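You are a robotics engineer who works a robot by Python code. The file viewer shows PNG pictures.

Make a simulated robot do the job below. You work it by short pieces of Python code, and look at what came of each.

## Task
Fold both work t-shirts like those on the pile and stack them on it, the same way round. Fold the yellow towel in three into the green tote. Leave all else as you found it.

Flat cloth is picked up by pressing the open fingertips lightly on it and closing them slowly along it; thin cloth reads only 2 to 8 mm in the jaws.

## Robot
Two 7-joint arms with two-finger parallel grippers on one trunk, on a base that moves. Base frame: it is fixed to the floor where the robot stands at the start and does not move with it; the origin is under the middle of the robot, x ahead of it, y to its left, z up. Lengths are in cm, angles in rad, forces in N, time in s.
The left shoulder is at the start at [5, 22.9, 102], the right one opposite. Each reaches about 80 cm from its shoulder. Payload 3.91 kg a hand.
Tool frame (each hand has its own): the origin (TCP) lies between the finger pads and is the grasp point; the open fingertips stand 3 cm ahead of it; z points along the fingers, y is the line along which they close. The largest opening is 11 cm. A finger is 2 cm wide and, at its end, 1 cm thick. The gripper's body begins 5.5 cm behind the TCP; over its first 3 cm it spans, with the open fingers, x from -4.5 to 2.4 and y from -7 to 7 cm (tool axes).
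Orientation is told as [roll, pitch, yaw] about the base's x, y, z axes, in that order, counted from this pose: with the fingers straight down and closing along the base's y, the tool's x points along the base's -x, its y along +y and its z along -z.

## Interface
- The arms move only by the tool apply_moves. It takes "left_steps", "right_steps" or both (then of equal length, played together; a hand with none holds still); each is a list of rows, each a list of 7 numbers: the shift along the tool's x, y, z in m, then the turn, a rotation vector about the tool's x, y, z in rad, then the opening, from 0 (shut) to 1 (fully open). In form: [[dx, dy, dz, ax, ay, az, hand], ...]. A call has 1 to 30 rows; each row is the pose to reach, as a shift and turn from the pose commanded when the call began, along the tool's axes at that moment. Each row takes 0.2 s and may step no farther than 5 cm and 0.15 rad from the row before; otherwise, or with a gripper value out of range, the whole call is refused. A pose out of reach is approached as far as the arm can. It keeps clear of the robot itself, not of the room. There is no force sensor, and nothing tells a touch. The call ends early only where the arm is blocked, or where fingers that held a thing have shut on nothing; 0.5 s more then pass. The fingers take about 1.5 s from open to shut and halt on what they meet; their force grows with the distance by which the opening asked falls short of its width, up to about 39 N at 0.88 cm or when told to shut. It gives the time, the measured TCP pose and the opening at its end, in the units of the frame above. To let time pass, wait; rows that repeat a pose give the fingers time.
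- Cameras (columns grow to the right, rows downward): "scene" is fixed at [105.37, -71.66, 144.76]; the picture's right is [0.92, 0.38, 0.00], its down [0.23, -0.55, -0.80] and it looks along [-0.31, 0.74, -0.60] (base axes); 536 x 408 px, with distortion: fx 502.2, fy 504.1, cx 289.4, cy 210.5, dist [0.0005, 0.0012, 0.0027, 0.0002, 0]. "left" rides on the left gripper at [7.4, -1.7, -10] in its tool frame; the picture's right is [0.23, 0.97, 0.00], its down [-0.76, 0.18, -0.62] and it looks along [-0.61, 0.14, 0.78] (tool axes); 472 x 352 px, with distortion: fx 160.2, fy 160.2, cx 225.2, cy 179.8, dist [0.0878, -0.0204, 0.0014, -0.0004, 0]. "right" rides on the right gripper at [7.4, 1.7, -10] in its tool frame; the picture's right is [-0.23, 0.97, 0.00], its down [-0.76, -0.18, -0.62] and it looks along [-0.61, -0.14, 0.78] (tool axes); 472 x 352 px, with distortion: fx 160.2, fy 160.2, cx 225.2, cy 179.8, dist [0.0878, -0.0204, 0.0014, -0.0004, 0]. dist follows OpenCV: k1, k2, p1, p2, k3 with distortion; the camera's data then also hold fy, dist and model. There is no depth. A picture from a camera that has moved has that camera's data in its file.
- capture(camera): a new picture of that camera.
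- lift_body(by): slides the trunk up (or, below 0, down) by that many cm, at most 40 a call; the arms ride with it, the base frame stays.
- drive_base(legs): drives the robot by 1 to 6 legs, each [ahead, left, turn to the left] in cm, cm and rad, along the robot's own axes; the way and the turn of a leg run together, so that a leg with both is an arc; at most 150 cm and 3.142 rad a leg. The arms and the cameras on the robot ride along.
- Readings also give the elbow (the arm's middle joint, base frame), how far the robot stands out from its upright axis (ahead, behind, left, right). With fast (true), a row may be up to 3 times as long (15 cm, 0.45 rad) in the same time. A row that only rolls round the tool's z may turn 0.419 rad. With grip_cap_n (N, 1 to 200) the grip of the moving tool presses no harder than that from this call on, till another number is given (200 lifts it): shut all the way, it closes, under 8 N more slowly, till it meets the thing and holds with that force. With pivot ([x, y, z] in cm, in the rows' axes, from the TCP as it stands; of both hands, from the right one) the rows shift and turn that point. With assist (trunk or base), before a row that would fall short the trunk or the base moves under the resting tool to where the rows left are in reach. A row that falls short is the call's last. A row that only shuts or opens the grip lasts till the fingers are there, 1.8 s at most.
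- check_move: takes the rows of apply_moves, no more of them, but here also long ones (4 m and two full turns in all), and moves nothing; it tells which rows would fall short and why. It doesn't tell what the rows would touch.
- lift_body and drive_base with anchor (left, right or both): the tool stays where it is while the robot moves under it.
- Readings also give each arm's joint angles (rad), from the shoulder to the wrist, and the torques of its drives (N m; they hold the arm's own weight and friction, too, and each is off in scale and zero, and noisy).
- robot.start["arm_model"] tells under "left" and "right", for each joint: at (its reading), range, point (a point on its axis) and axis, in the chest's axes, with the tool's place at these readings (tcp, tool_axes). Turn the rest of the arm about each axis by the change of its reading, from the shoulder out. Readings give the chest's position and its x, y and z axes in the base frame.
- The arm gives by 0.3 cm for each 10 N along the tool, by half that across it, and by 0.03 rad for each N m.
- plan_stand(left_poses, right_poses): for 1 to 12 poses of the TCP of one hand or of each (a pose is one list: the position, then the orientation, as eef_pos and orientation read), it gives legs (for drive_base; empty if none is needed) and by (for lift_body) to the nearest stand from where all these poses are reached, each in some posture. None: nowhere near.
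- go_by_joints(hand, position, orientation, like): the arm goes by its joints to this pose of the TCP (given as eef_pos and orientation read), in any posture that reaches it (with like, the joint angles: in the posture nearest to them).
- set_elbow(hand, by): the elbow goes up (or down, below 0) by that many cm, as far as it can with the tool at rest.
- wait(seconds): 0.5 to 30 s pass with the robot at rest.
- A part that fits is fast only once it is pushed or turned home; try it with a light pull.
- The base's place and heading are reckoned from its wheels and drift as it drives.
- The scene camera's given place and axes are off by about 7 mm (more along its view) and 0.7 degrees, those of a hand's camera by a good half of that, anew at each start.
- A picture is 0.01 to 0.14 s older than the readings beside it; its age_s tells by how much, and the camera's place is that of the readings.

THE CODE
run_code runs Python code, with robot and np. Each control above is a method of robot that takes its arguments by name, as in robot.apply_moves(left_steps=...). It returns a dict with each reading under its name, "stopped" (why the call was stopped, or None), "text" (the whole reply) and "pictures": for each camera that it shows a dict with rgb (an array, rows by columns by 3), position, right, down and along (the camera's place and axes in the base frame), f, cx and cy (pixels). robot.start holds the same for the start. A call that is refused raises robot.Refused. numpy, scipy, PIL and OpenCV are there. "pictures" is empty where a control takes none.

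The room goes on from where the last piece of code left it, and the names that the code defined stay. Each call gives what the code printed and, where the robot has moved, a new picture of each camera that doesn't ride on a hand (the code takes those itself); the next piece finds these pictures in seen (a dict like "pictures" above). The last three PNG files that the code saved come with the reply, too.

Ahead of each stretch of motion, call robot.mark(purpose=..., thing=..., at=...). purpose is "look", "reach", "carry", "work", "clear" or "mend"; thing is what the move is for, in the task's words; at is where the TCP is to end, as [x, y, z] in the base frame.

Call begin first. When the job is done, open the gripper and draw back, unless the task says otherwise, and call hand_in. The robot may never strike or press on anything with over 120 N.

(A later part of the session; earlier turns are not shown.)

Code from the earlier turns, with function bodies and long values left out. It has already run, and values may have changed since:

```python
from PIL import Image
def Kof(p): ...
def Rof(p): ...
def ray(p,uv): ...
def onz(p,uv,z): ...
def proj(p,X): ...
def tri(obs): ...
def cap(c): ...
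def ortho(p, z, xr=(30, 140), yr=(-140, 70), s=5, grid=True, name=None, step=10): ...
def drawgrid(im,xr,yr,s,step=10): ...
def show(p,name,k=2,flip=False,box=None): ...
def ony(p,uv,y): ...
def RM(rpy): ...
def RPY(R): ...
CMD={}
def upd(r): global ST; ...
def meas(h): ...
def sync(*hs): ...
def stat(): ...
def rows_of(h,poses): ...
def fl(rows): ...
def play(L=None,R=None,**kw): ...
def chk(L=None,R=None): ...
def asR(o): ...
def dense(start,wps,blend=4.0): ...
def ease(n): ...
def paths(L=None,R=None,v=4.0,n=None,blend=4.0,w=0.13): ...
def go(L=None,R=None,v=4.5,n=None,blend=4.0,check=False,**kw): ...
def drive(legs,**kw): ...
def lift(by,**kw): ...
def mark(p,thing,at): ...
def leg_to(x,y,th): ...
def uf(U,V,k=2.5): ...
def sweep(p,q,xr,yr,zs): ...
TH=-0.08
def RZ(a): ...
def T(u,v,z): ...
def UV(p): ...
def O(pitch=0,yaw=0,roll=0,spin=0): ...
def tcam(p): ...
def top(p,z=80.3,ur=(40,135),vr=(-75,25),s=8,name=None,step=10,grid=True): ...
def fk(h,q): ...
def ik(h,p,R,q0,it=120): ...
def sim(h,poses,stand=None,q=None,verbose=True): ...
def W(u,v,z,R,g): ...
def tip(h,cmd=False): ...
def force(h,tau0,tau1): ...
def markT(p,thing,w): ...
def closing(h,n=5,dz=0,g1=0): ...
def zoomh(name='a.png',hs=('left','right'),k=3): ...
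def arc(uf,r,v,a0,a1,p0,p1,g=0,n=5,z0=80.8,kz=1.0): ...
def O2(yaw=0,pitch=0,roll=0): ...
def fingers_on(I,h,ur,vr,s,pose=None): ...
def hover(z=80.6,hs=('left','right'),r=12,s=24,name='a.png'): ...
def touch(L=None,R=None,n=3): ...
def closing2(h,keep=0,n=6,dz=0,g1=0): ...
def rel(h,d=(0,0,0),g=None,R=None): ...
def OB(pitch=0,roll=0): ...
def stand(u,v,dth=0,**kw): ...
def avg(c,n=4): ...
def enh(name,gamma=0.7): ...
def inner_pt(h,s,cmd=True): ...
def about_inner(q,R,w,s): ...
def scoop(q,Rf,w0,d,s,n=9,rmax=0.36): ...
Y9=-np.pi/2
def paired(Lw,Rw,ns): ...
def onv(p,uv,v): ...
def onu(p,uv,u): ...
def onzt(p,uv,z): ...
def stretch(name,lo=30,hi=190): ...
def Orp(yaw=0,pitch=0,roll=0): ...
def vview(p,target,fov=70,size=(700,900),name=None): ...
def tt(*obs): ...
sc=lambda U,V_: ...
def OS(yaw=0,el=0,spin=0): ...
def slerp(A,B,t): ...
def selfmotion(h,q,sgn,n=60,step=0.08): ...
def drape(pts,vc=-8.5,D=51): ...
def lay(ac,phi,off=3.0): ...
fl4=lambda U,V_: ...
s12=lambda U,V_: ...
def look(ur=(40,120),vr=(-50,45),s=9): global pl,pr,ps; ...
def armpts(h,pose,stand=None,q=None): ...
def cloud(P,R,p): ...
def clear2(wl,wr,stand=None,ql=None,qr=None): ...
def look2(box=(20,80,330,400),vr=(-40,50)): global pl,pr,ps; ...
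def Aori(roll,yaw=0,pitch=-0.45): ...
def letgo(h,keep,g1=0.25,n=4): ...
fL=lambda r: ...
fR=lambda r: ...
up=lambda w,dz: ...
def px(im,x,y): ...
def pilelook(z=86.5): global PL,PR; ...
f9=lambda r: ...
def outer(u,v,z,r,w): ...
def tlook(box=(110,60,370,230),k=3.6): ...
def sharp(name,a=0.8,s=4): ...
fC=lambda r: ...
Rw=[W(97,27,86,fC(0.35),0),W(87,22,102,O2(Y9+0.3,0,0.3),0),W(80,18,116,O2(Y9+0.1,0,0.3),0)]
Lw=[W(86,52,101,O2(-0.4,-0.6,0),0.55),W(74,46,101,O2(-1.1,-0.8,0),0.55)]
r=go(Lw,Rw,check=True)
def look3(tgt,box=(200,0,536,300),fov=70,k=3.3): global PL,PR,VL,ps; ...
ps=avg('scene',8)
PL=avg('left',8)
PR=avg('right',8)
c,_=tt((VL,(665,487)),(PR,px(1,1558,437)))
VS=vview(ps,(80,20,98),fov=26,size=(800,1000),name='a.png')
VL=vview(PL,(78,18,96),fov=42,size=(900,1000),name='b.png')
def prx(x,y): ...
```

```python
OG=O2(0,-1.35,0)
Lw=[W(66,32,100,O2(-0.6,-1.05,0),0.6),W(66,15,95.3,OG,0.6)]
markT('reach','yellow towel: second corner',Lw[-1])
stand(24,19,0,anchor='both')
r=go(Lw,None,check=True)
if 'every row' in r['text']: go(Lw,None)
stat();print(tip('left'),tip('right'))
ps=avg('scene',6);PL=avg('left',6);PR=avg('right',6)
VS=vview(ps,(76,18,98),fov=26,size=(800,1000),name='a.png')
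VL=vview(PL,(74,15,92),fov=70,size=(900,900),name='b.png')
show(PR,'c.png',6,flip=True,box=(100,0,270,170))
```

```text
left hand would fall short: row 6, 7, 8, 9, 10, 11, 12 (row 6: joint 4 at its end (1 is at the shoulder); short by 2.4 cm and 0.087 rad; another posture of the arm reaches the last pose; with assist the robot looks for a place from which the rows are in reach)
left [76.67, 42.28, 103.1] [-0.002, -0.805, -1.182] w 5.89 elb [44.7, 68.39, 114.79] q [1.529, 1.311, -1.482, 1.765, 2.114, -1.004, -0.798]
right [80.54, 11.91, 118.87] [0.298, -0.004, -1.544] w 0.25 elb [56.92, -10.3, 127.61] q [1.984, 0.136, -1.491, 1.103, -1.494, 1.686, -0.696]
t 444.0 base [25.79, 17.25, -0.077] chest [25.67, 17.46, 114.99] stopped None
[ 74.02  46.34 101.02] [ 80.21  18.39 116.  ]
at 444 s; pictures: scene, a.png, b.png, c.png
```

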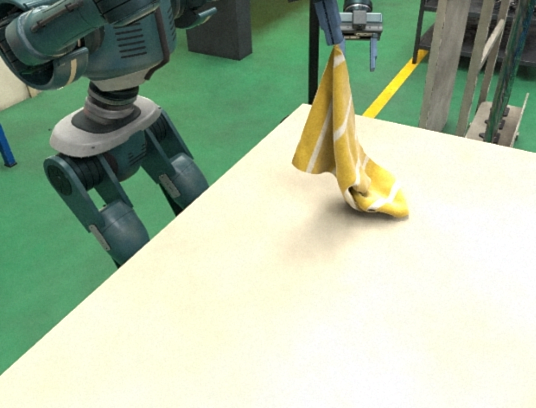

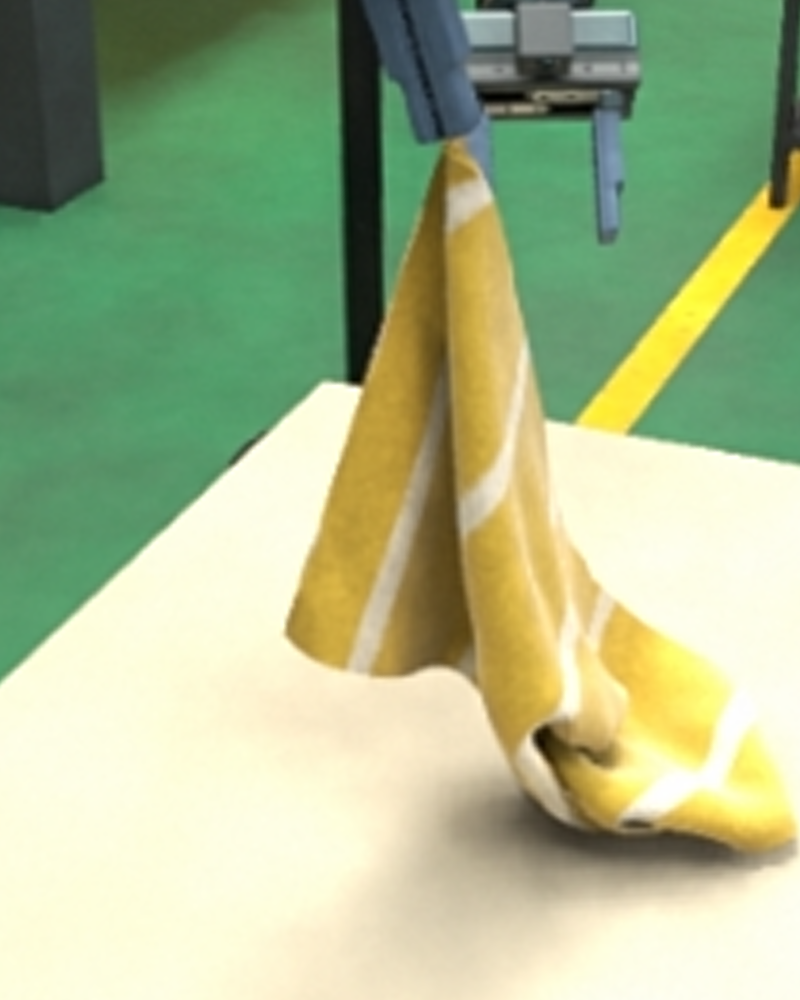

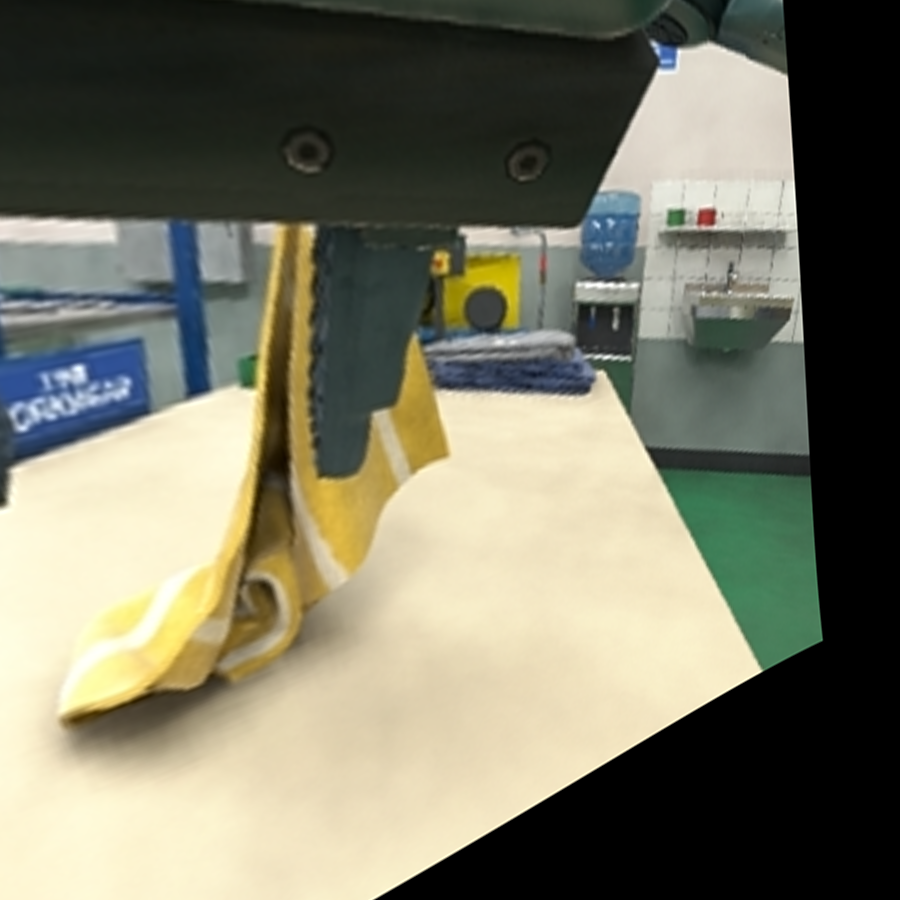

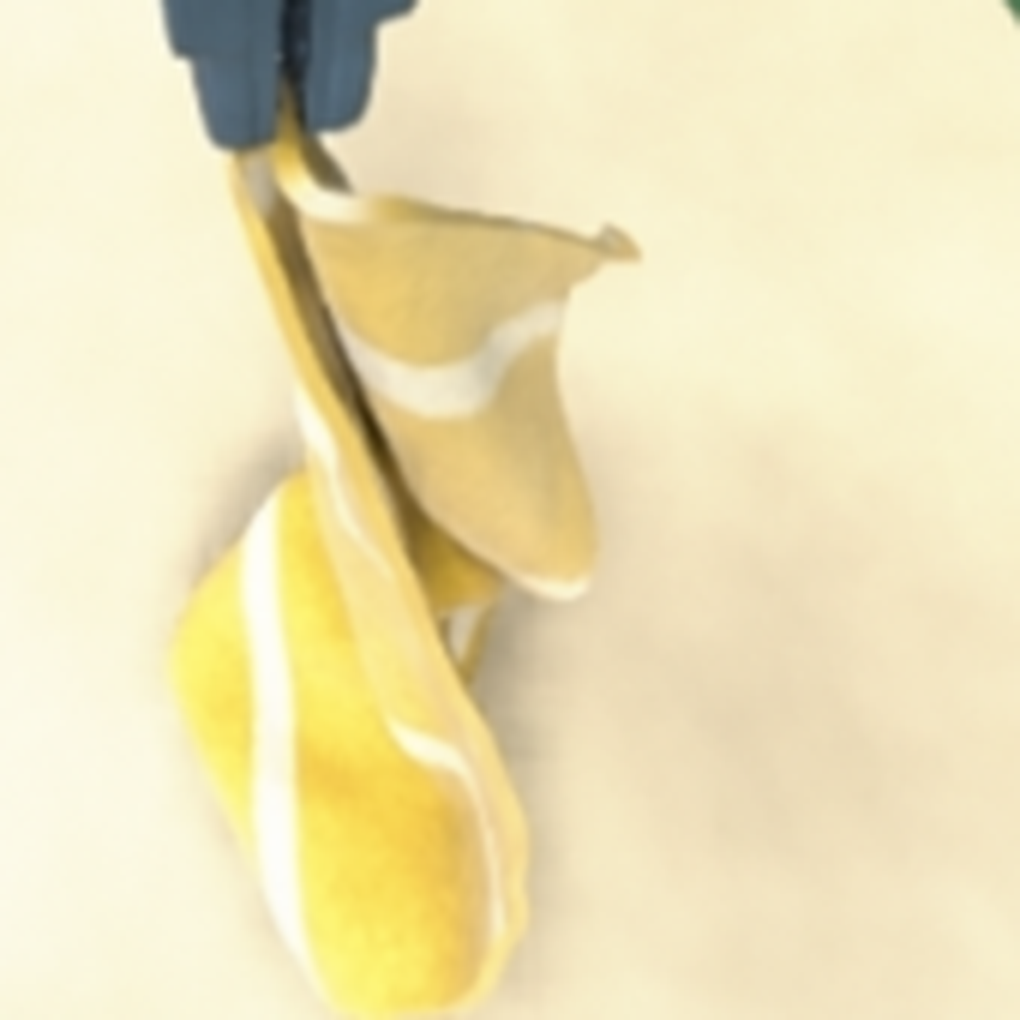

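```python
OG=O2(-0.1,-1.3,0)
Lw=[W(68,26,97.5,O2(-0.85,-0.85,0),0.6),W(67,15.5,95,OG,0.6)]
PP=paths(Lw,None,4.5);sim('left',PP['L'][::2]+[PP['L'][-1],W(75.5,15,93.2,OG,0.5)]);r=chk(**PP)
```

```text
l [ 72.4  46.4 102.8] err 0.0 [ 1.53  1.31 -1.49  1.84  2.06 -0.94 -0.71] elb [ 39.   71.8 114.7]
l [ 70.8  41.2 101.9] err 0.0 [ 1.54  1.29 -1.54  2.02  1.85 -0.8  -0.4 ] elb [ 39.8  71.5 114.7]
l [ 68.6  34.3 100.6] err 0.0 [ 1.56  1.18 -1.61  2.2   1.43 -0.7   0.15] elb [ 42.9  70.2 114.7]
l [66.5 27.4 99.3] err 0.0 [ 1.48  0.97 -1.61  2.33  0.89 -0.82  0.78] elb [ 48.2  66.8 113.2]
l [65.7 23.6 98.2] err 0.0 [ 1.3   0.76 -1.58  2.4   0.36 -1.15  1.22] elb [ 52.1  62.3 108.7]
l [65.  20.3 97.2] err 0.0 [ 1.17  0.51 -1.63  2.35  0.02 -1.51  1.42] elb [ 55.   55.8 104.1]
l [64.5 17.7 96.4] err 0.0 [ 1.1   0.31 -1.68  2.24 -0.18 -1.74  1.52] elb [ 55.9  50.1 101.1]
l [64.1 15.8 95.8] err 0.0 [ 1.05  0.18 -1.71  2.13 -0.3  -1.88  1.57] elb [55.9 46.  99.5]
l [64.1 15.8 95.8] err 0.0 [ 1.05  0.18 -1.71  2.13 -0.3  -1.88  1.57] elb [55.9 46.  99.5]
l [72.6 15.3 94. ] err 0.0 [ 1.1   0.22 -1.65  1.89 -0.23 -1.59  1.6 ] elb [ 56.4  47.1 100.8]
every row is in reach
at 444 s; pictures: scene
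```

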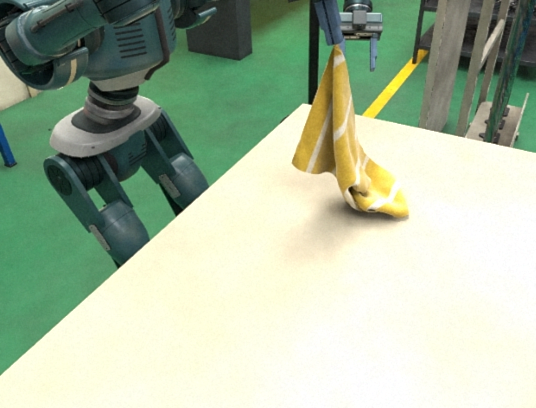

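```python
markT('reach','yellow towel: second corner',Lw[-1])
play(**PP);stat();print(tip('left'),tip('right'))
ps=avg('scene',6);PL=avg('left',6);PR=avg('right',6)
VS=vview(ps,(76,18,98),fov=26,size=(800,1000),name='a.png')
VL=vview(PL,(74,15,92),fov=70,size=(900,900),name='b.png')
show(PR,'c.png',6,flip=True,box=(80,0,270,170))
```

```text
left [65.17, 10.55, 95.73] [0.014, -1.302, -0.194] w 6.5 elb [59.18, 41.29, 99.1] q [1.04, 0.18, -1.703, 2.129, -0.309, -1.873, 1.553]
right [80.53, 11.9, 118.87] [0.298, -0.004, -1.544] w 0.25 elb [56.92, -10.3, 127.61] q [1.986, 0.136, -1.489, 1.103, -1.494, 1.686, -0.696]
t 447.5 base [25.79, 17.25, -0.077] chest [25.68, 17.44, 114.95] stopped None
[67.   15.44 94.93] [ 80.2   18.38 116.  ]
at 447 s; pictures: scene, a.png, b.png, c.png
```

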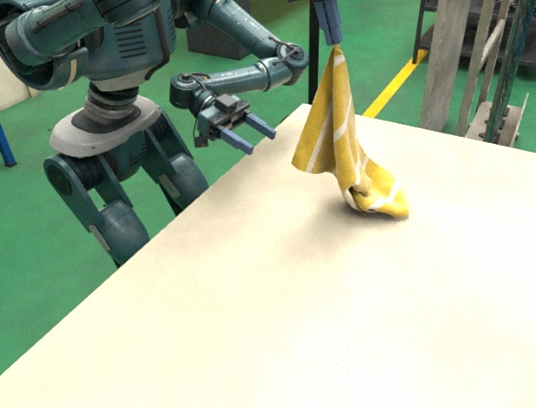

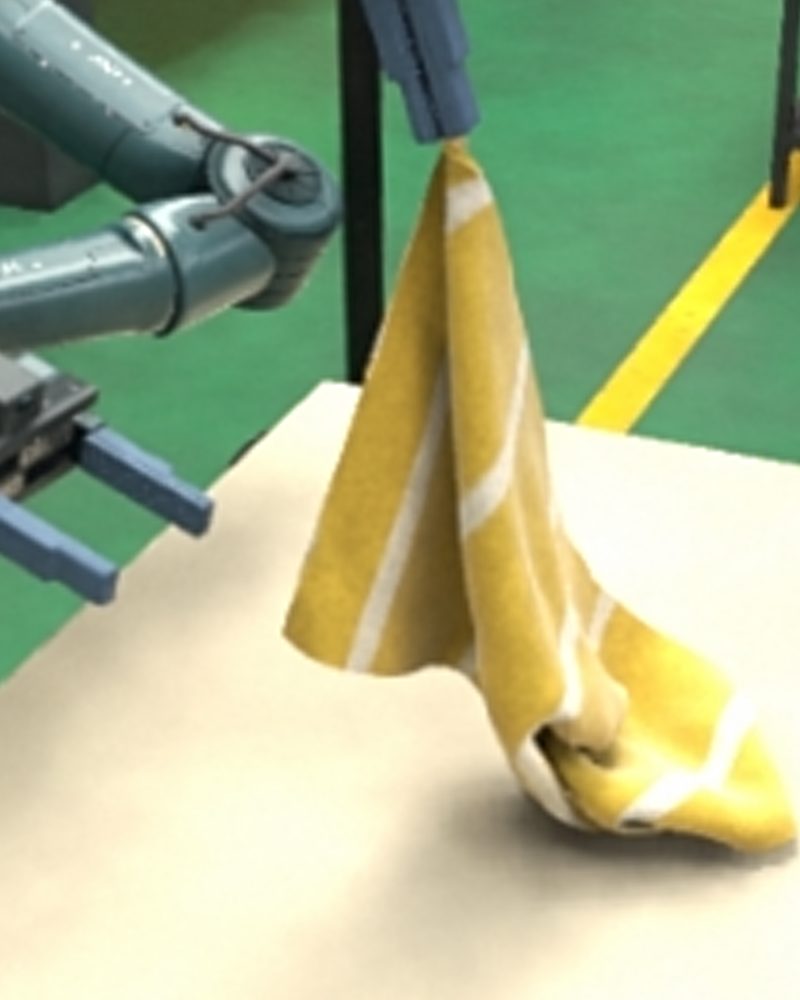

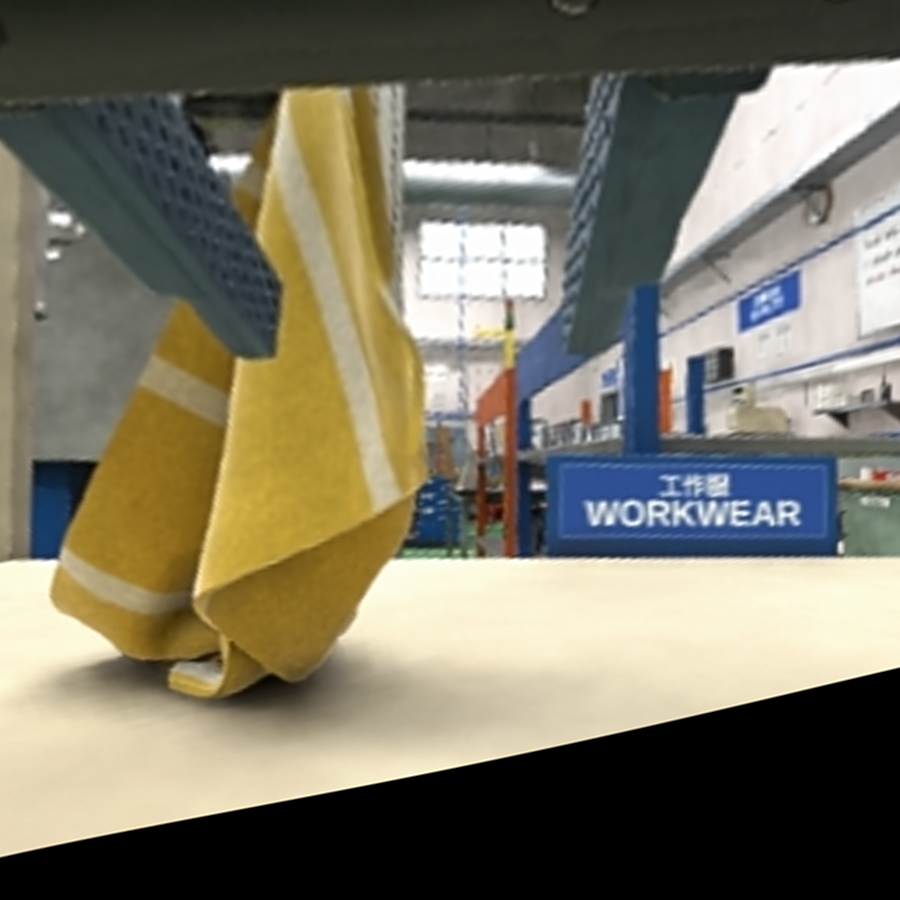

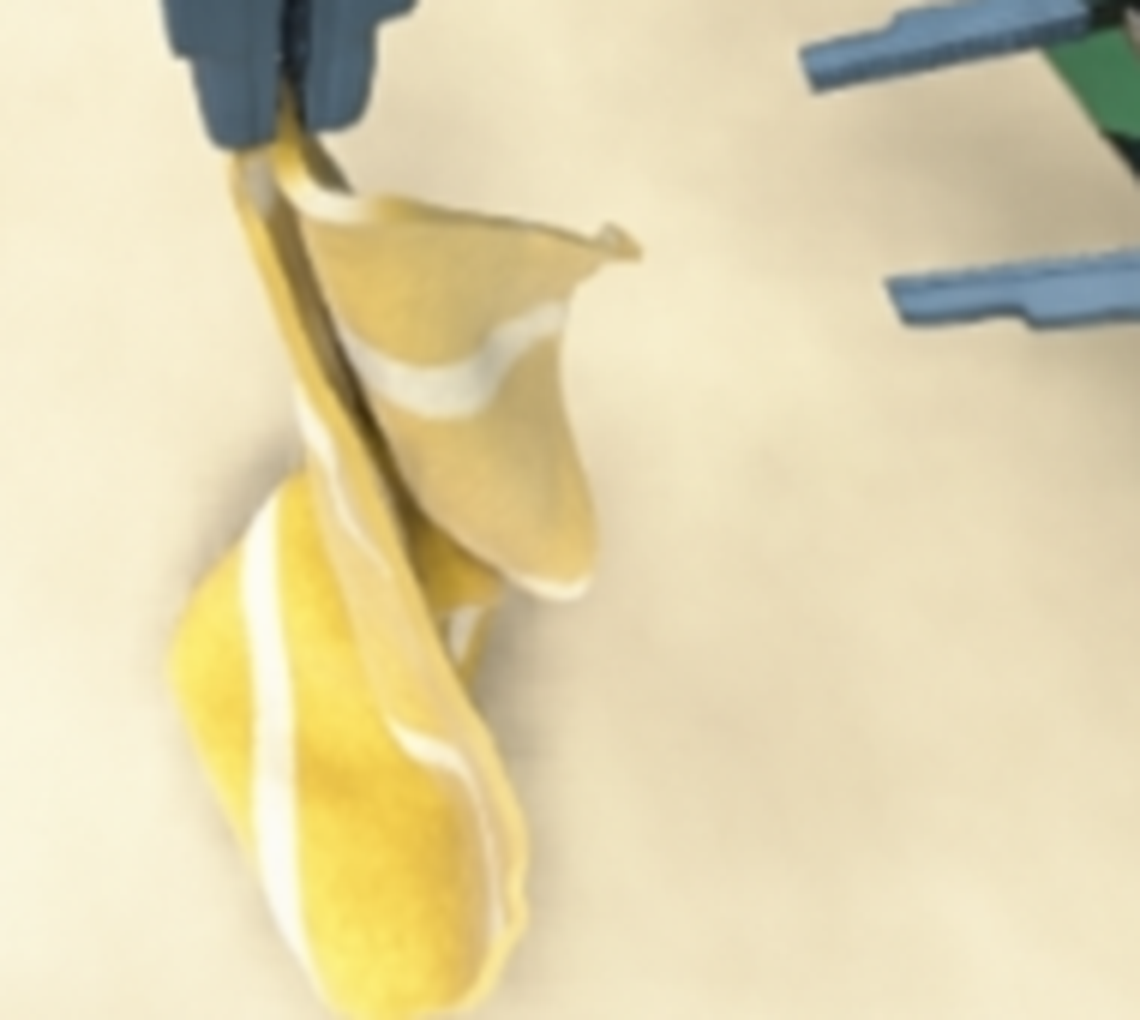

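```python
prx=lambda x,y:(270-x/6,170-y/6)
print(tt((VL,(421,462)),(PR,prx(641,260))),tt((VL,(421,462)),(VS,(283,633))))
print('stripe end',tt((VL,(388,508)),(VS,(358,671))))
print('finger tips by right cam',onzt(PR,prx(808,70),95),onzt(PR,prx(895,300),95),'told',[(inner_pt('left',s,False)@RZ(TH)).round(1) for s in(-1,1)])
print(onzt(PR,prx(641,260),91.5))
VL2=vview(PL,(73,16,92),fov=30,size=(900,900),name='b.png');sharp('b.png',s=8)
```

```text
(array([73.26, 15.72, 91.65]), [0.24, 0.24]) (array([71.01, 15.7 , 91.29]), [0.32, 0.32])
stripe end (array([74.46, 16.82, 89.6 ]), [0.52, 0.52])
finger tips by right cam [66.4 11.4 95. ] [67.3 18.8 95. ] told [array([66.7, 12.2, 94.9]), array([67.3, 18.7, 94.9])]
[73.2 15.4 91.5]
at 447 s; pictures: b.png
```

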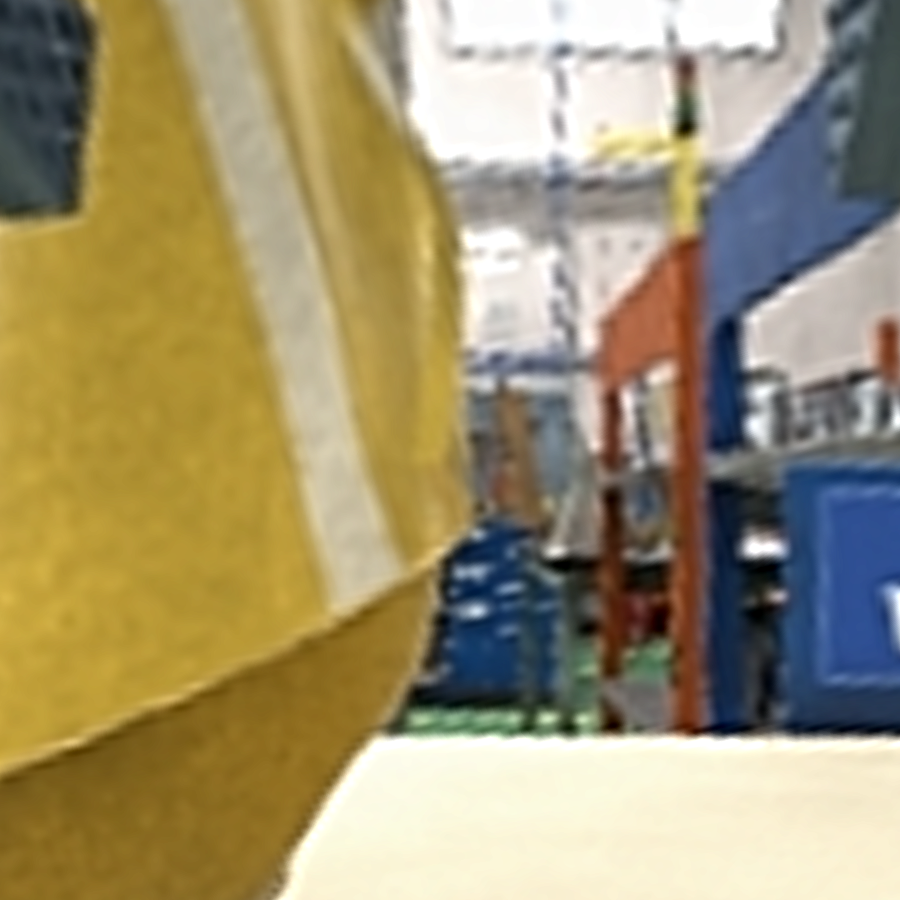

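```python
Lw=[W(71,15.7,93.6,OG,0.45),W(75.7,15.2,92.6,OG,0.42)]
r=go(Lw,None,check=True)
markT('reach','yellow towel: second corner',Lw[-1])
if 'every row' in r['text']: go(Lw,None,v=2.2,blend=1)
PR=avg('right',3);show(PR,'c.png',6,flip=True,box=(80,0,270,170))
ps=avg('scene',3);VS=vview(ps,(76,16,94),fov=14,size=(800,800),name='a.png')
_=zoomh('b.png',hs=('left',),k=5)
```

```text
every row is in reach
at 449 s; pictures: scene, c.png, a.png, b.png
```

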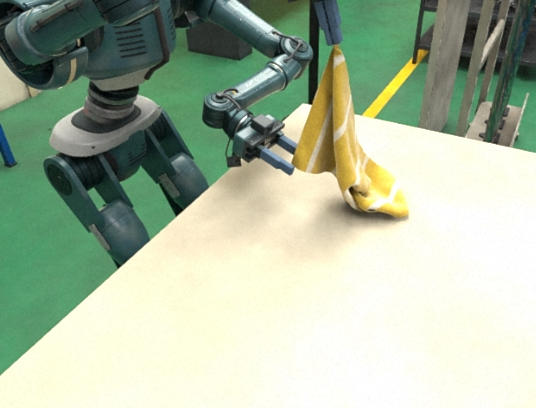

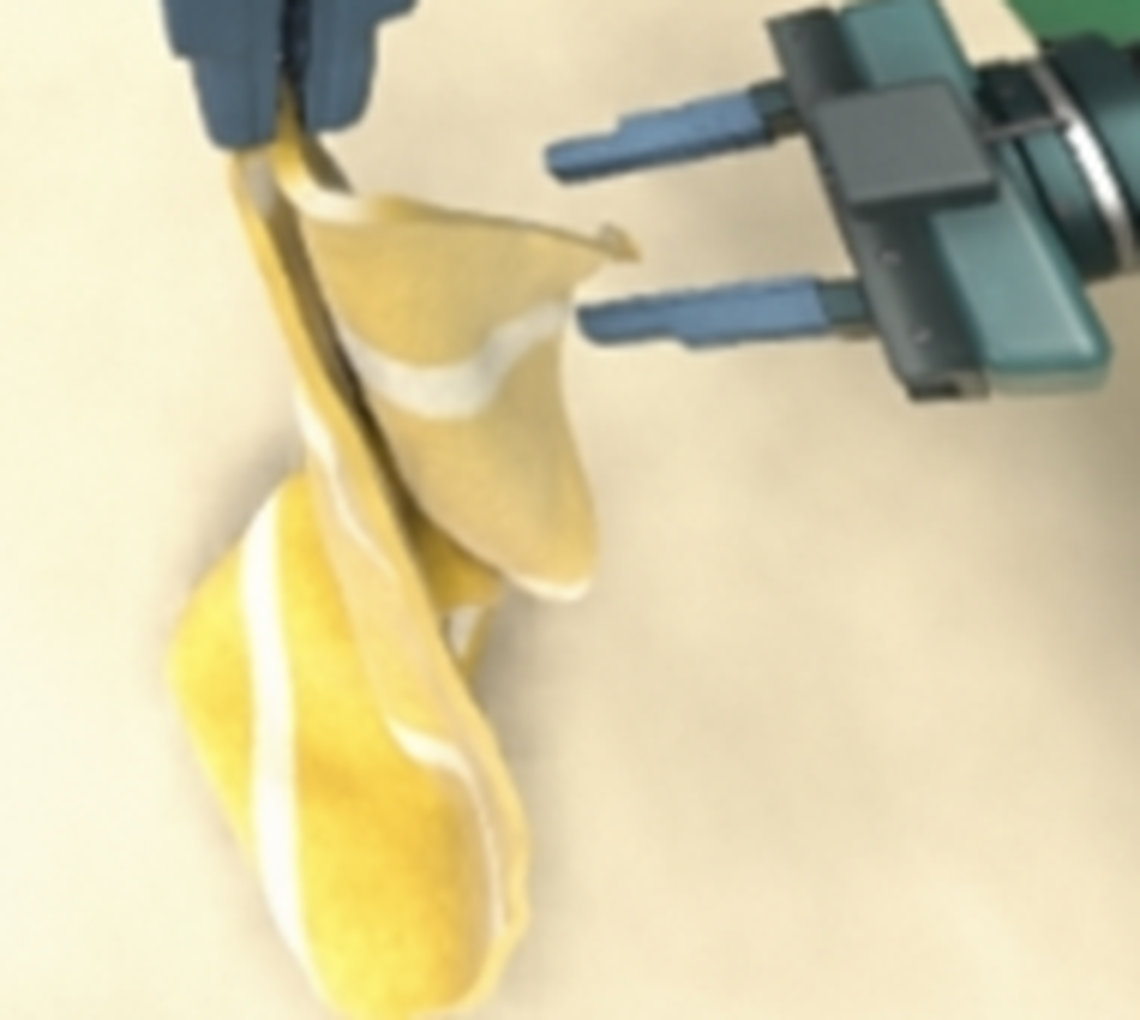

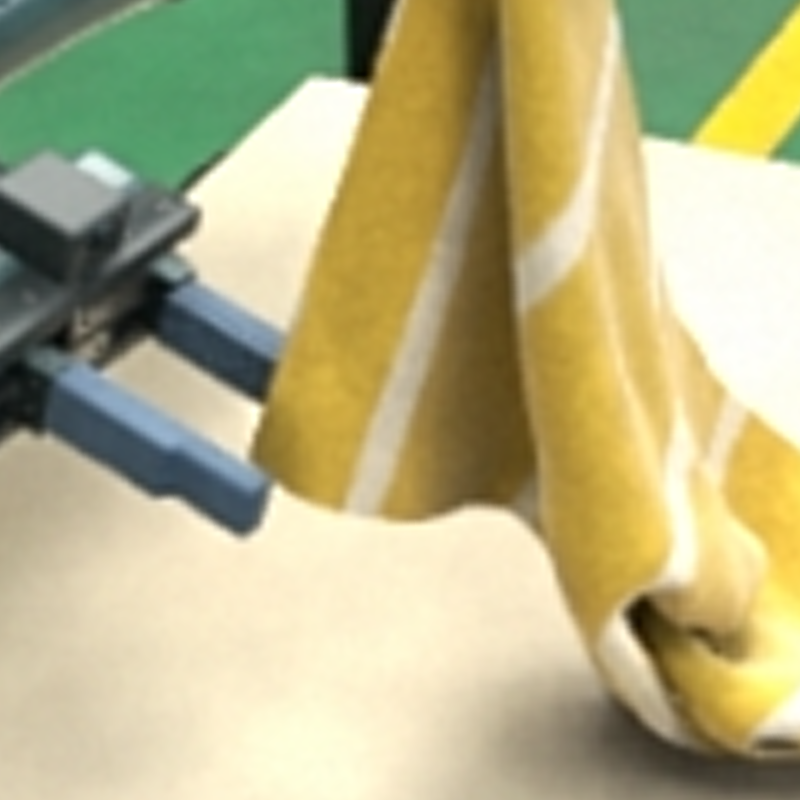

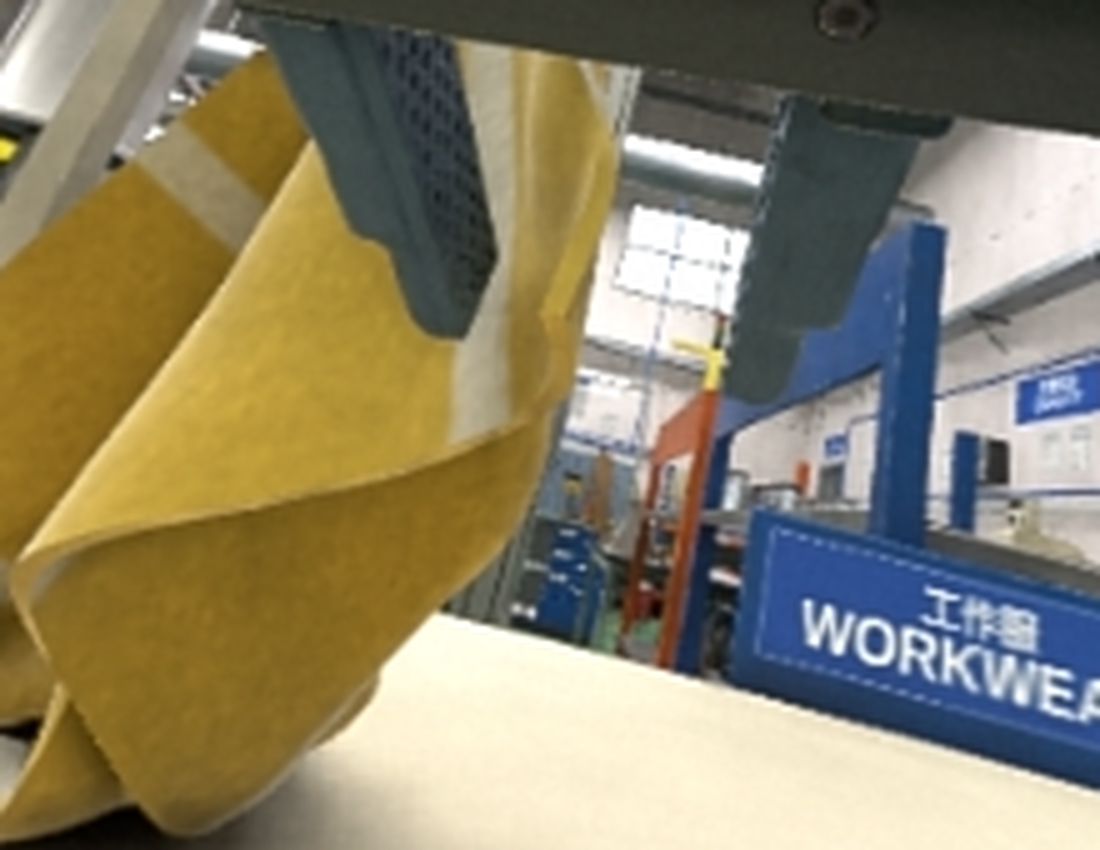

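```python
go([W(76.4,15.3,92.3,OG,0.36)],None,n=2)
play(L=closing('left',n=4)+[ (CMD['left'][0],CMD['left'][1],0)]);stat();print(tip('left'),tip('right'),np.linalg.norm(tip('left')-tip('right')))
PR=avg('right',3);show(PR,'c.png',6,flip=True,box=(80,0,270,170))
_=zoomh('b.png',hs=('left',),k=5)
Rw=[W(76,10,120,O2(Y9,0,0.1),0),W(70,6.5,126,O2(Y9,0,-0.05),0)]
def lpose(rt,ang,D,R,du=0): 
    h=np.sqrt(D*D-du*du);return W(rt[0]+du,rt[1]+h*np.sin(ang),rt[2]-h*np.cos(ang),R,0)
OF=O2(Y9,0,0)
for t in (0.25,0.5,0.75,1): print(t,(slerp(OG,OF,t)[:,2]@RZ(TH)).round(2))
```

```text
left [74.6, 9.66, 93.08] [0.009, -1.298, -0.185] w 0.32 elb [59.71, 42.7, 100.29] q [1.073, 0.227, -1.648, 1.848, -0.248, -1.546, 1.602]
right [80.53, 11.89, 118.87] [0.298, -0.004, -1.544] w 0.25 elb [56.92, -10.31, 127.7] q [1.984, 0.138, -1.491, 1.107, -1.496, 1.684, -0.695]
t 461.1 base [25.79, 17.25, -0.077] chest [25.66, 17.44, 115.07] stopped None
[76.47 15.31 92.27] [ 80.2   18.37 116.  ] 24.2154785209791
0.25 [ 0.81 -0.27 -0.53]
0.5 [ 0.56 -0.31 -0.77]
0.75 [ 0.27 -0.22 -0.94]
1 [ 0. -0. -1.]
at 461 s; pictures: scene, c.png, b.png
```

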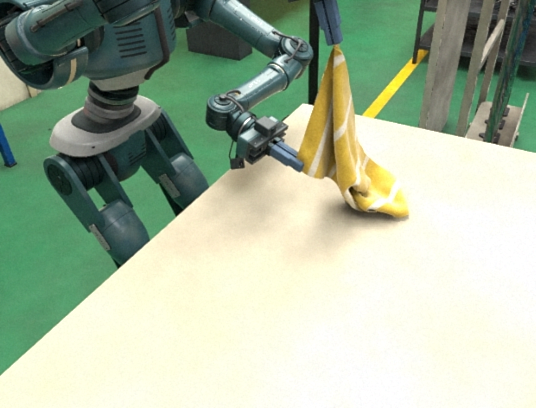

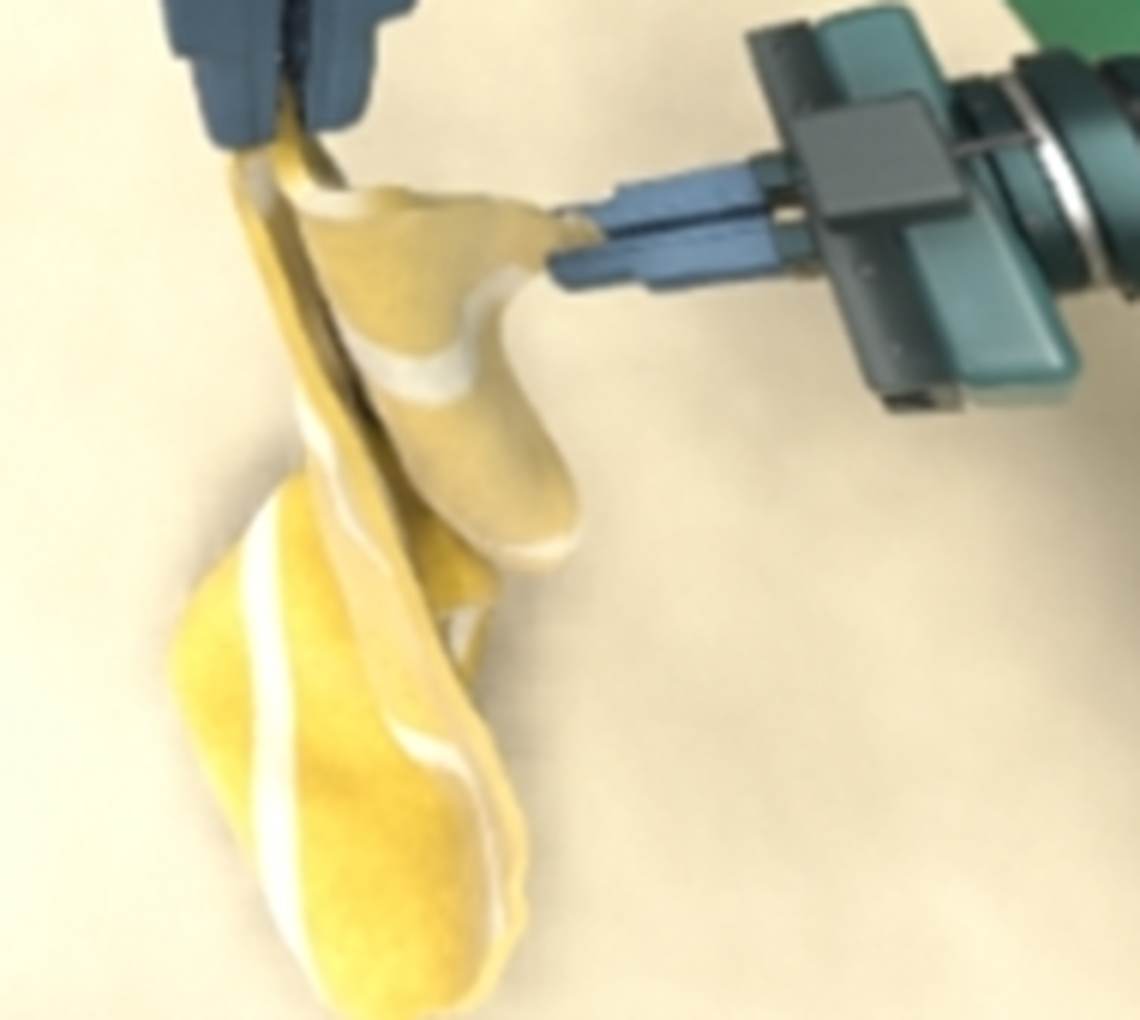

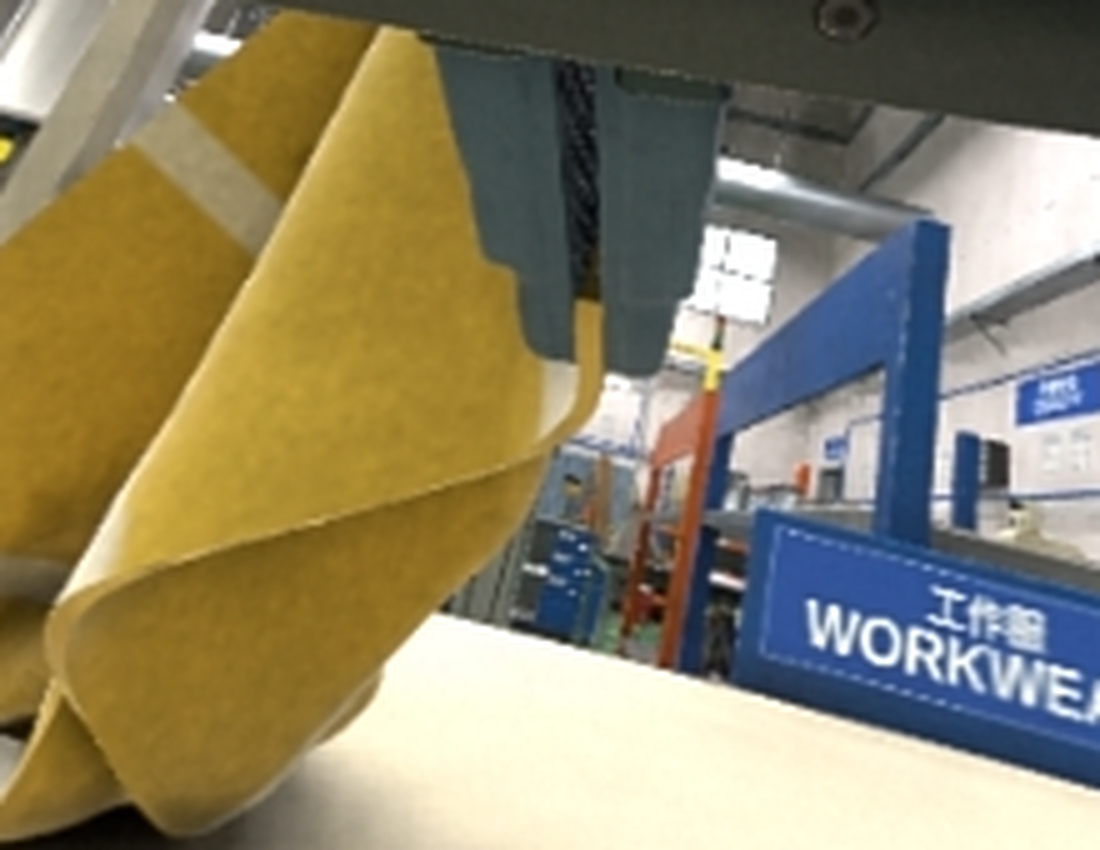

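```python
OF=O2(Y9,0,0.3)
r0=tip('right');r1=np.array([72,7,120.]);Lw=[];Rw=[]
for t in (0.2,0.4,0.6,0.8,1):
    rt=r0+(r1-r0)*t;ang=-0.128+(np.pi/2+0.128)*t
    Rw.append(W(*rt,O2(Y9+0.1*(1-t),0,0.3),0));Lw.append(lpose(rt,ang,23.6,slerp(OG,OF,t),-3.7*(1-t)))
PP=paired(Lw,Rw,[4,4,4,4,4]);r=chk(**PP)
q=None
for l,r_ in zip(Lw,Rw): q,_=clear2(l,r_,ql=q)
if 'every row' in r['text']:
    markT('work','yellow towel: spread it',Lw[-1])
    play(**PP);lift(13);stat();print(tip('left'),tip('right'))
    ps=avg('scene',3);show(ps,'a.png',3,box=(130,0,450,300))
    PL=avg('left',2);PR=avg('right',2)
    Image.fromarray(np.hstack([PL['rgb'][::-1,::-1],PR['rgb'][::-1,::-1]])).resize((1888,704),Image.LANCZOS).save('c.png')
```

```text
every row is in reach
err 0.0 0.0 clear 18.9 Lq [ 1.23  0.5  -1.63  2.1   0.08 -1.38  1.3 ] Lelb [ 55.6  55.5 105.6] Rq [ 2.    0.23 -1.48  1.23 -1.48  1.71 -0.63] Relb [ 57.   -8.5 128. ]
err 0.0 0.0 clear 17.7 Lq [ 1.47  0.72 -1.61  2.2   0.56 -1.22  0.9 ] Lelb [ 53.6  61.4 112.5] Rq [ 2.02  0.31 -1.46  1.33 -1.46  1.74 -0.58] Relb [ 56.2 -11.  128.4]
err 0.0 0.0 clear 13.2 Lq [ 1.74  0.82 -1.57  2.15  1.14 -1.23  0.37] Lelb [ 51.5  63.6 118.9] Rq [ 2.04  0.39 -1.45  1.43 -1.43  1.77 -0.55] Relb [ 55.3 -13.3 128.6]
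err 0.0 0.0 clear 10.1 Lq [ 1.95  0.74 -1.5   1.92  1.57 -1.47 -0.11] Lelb [ 51.7  61.7 124.2] Rq [ 2.06  0.46 -1.43  1.51 -1.41  1.8  -0.52] Relb [ 54.3 -15.5 128.8]
err 0.0 0.0 clear 8.1 Lq [ 2.12  0.51 -1.47  1.56  1.79 -1.79 -0.48] Lelb [ 53.   55.6 129.9] Rq [ 2.08  0.54 -1.42  1.58 -1.38  1.83 -0.49] Relb [ 53.2 -17.6 128.9]
left [73.37, 24.83, 135.76] [0.3, 0.0, -1.646] w 0.32 elb [57.41, 51.19, 142.6] q [2.112, 0.504, -1.461, 1.564, 1.784, -1.798, -0.471]
right [71.44, 1.28, 135.81] [0.3, -0.002, -1.649] w 0.25 elb [50.89, -21.91, 142.82] q [2.133, 0.541, -1.487, 1.578, -1.34, 1.785, -0.501]
t 467.9 base [25.79, 17.25, -0.077] chest [25.69, 17.44, 127.98] stopped None
[ 72.04  30.62 132.89] [ 72.     6.98 132.94]
at 468 s; pictures: scene, a.png, c.png
```

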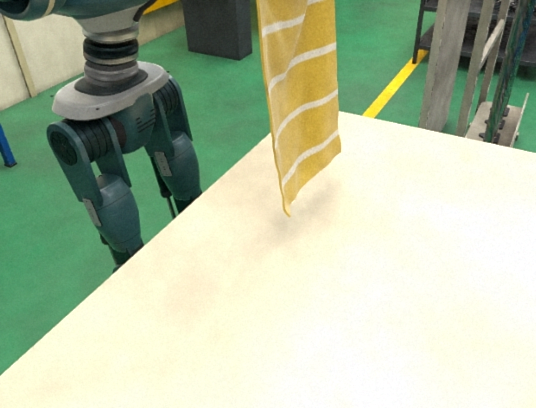

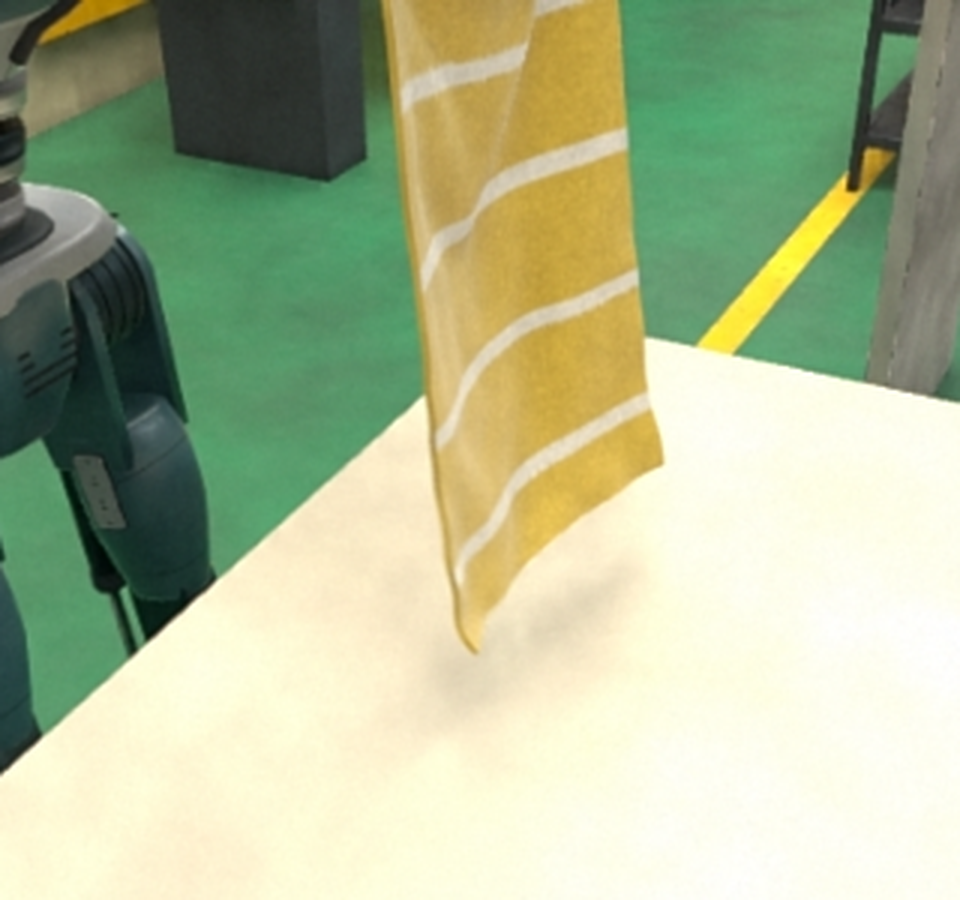

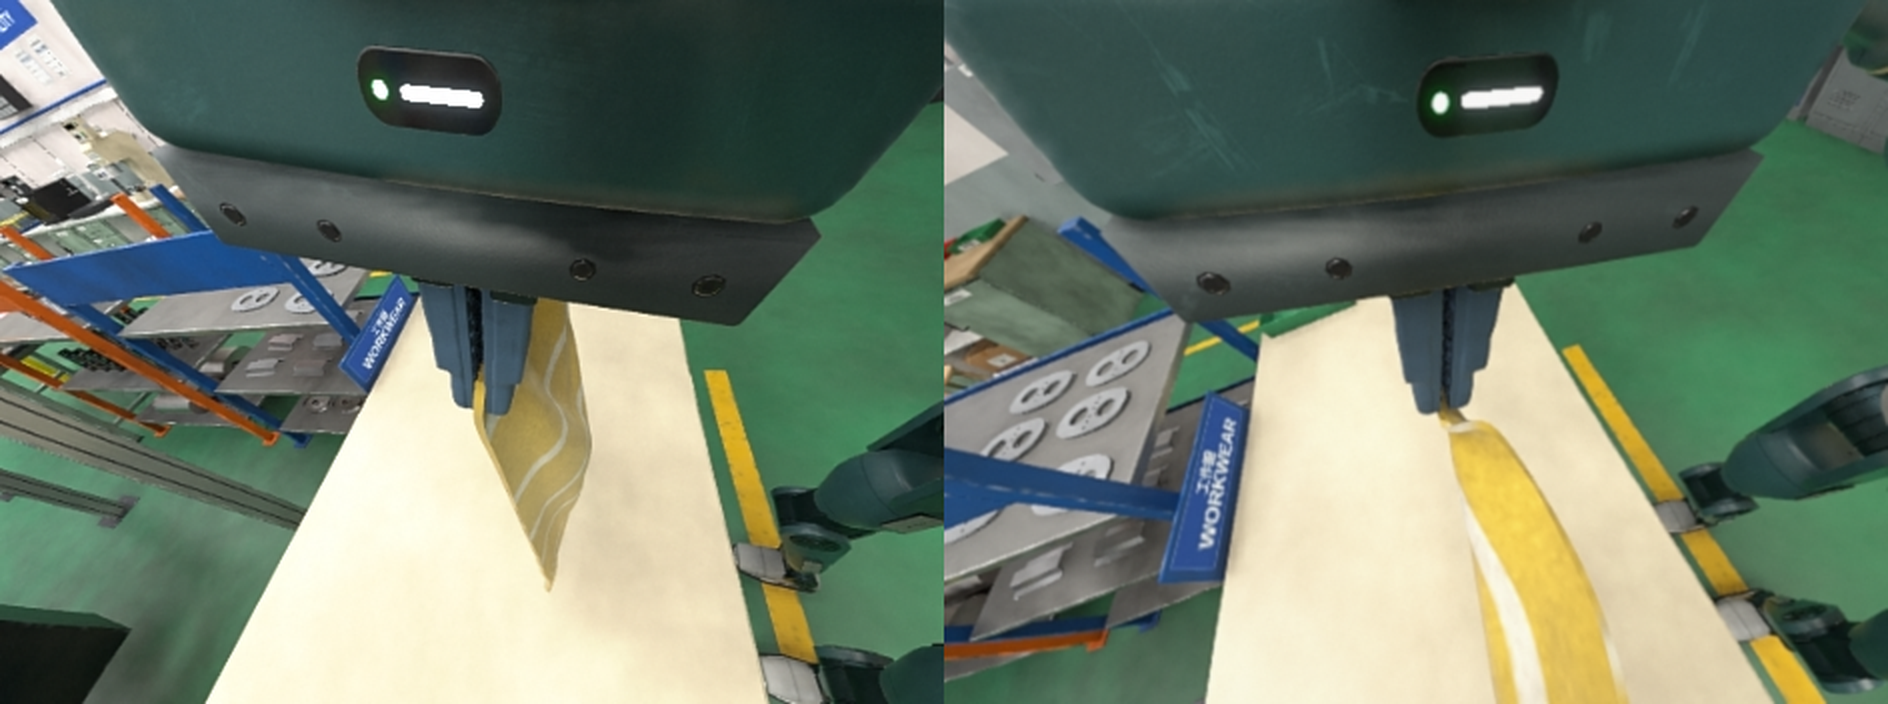

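```python
ps=avg('scene',4)
for u in (72,73,74): print(u,onu(ps,(130+476/3,654/3),u),onu(ps,(130+663/3,463/3),u))
print(tt((ps,(130+663/3,463/3)),(PL,px(0,550,592))))
for (a,b) in [((460,572),(648,403)),((441,440),(637,278)),((427,280),(626,138))]: print(onu(ps,(130+a[0]/3,a[1]/3),72),onu(ps,(130+b[0]/3,b[1]/3),72))
P=zoomh('c.png',k=4)
```

```text
72 [72.  12.6 79.1] [72.  49.6 75.3]
73 [73.  10.6 80.8] [73.  46.7 77.1]
74 [74.   8.7 82.5] [74.  43.8 78.9]
(array([77.15, 34.24, 84.75]), [0.13, 0.13])
[72.  10.2 87.6] [72.  44.5 83.9]
[72.   7.9 98.8] [72.  39.9 96.9]
[ 72.    6.6 109.8] [ 72.   35.8 108.9]
at 471 s; pictures: c.png
```

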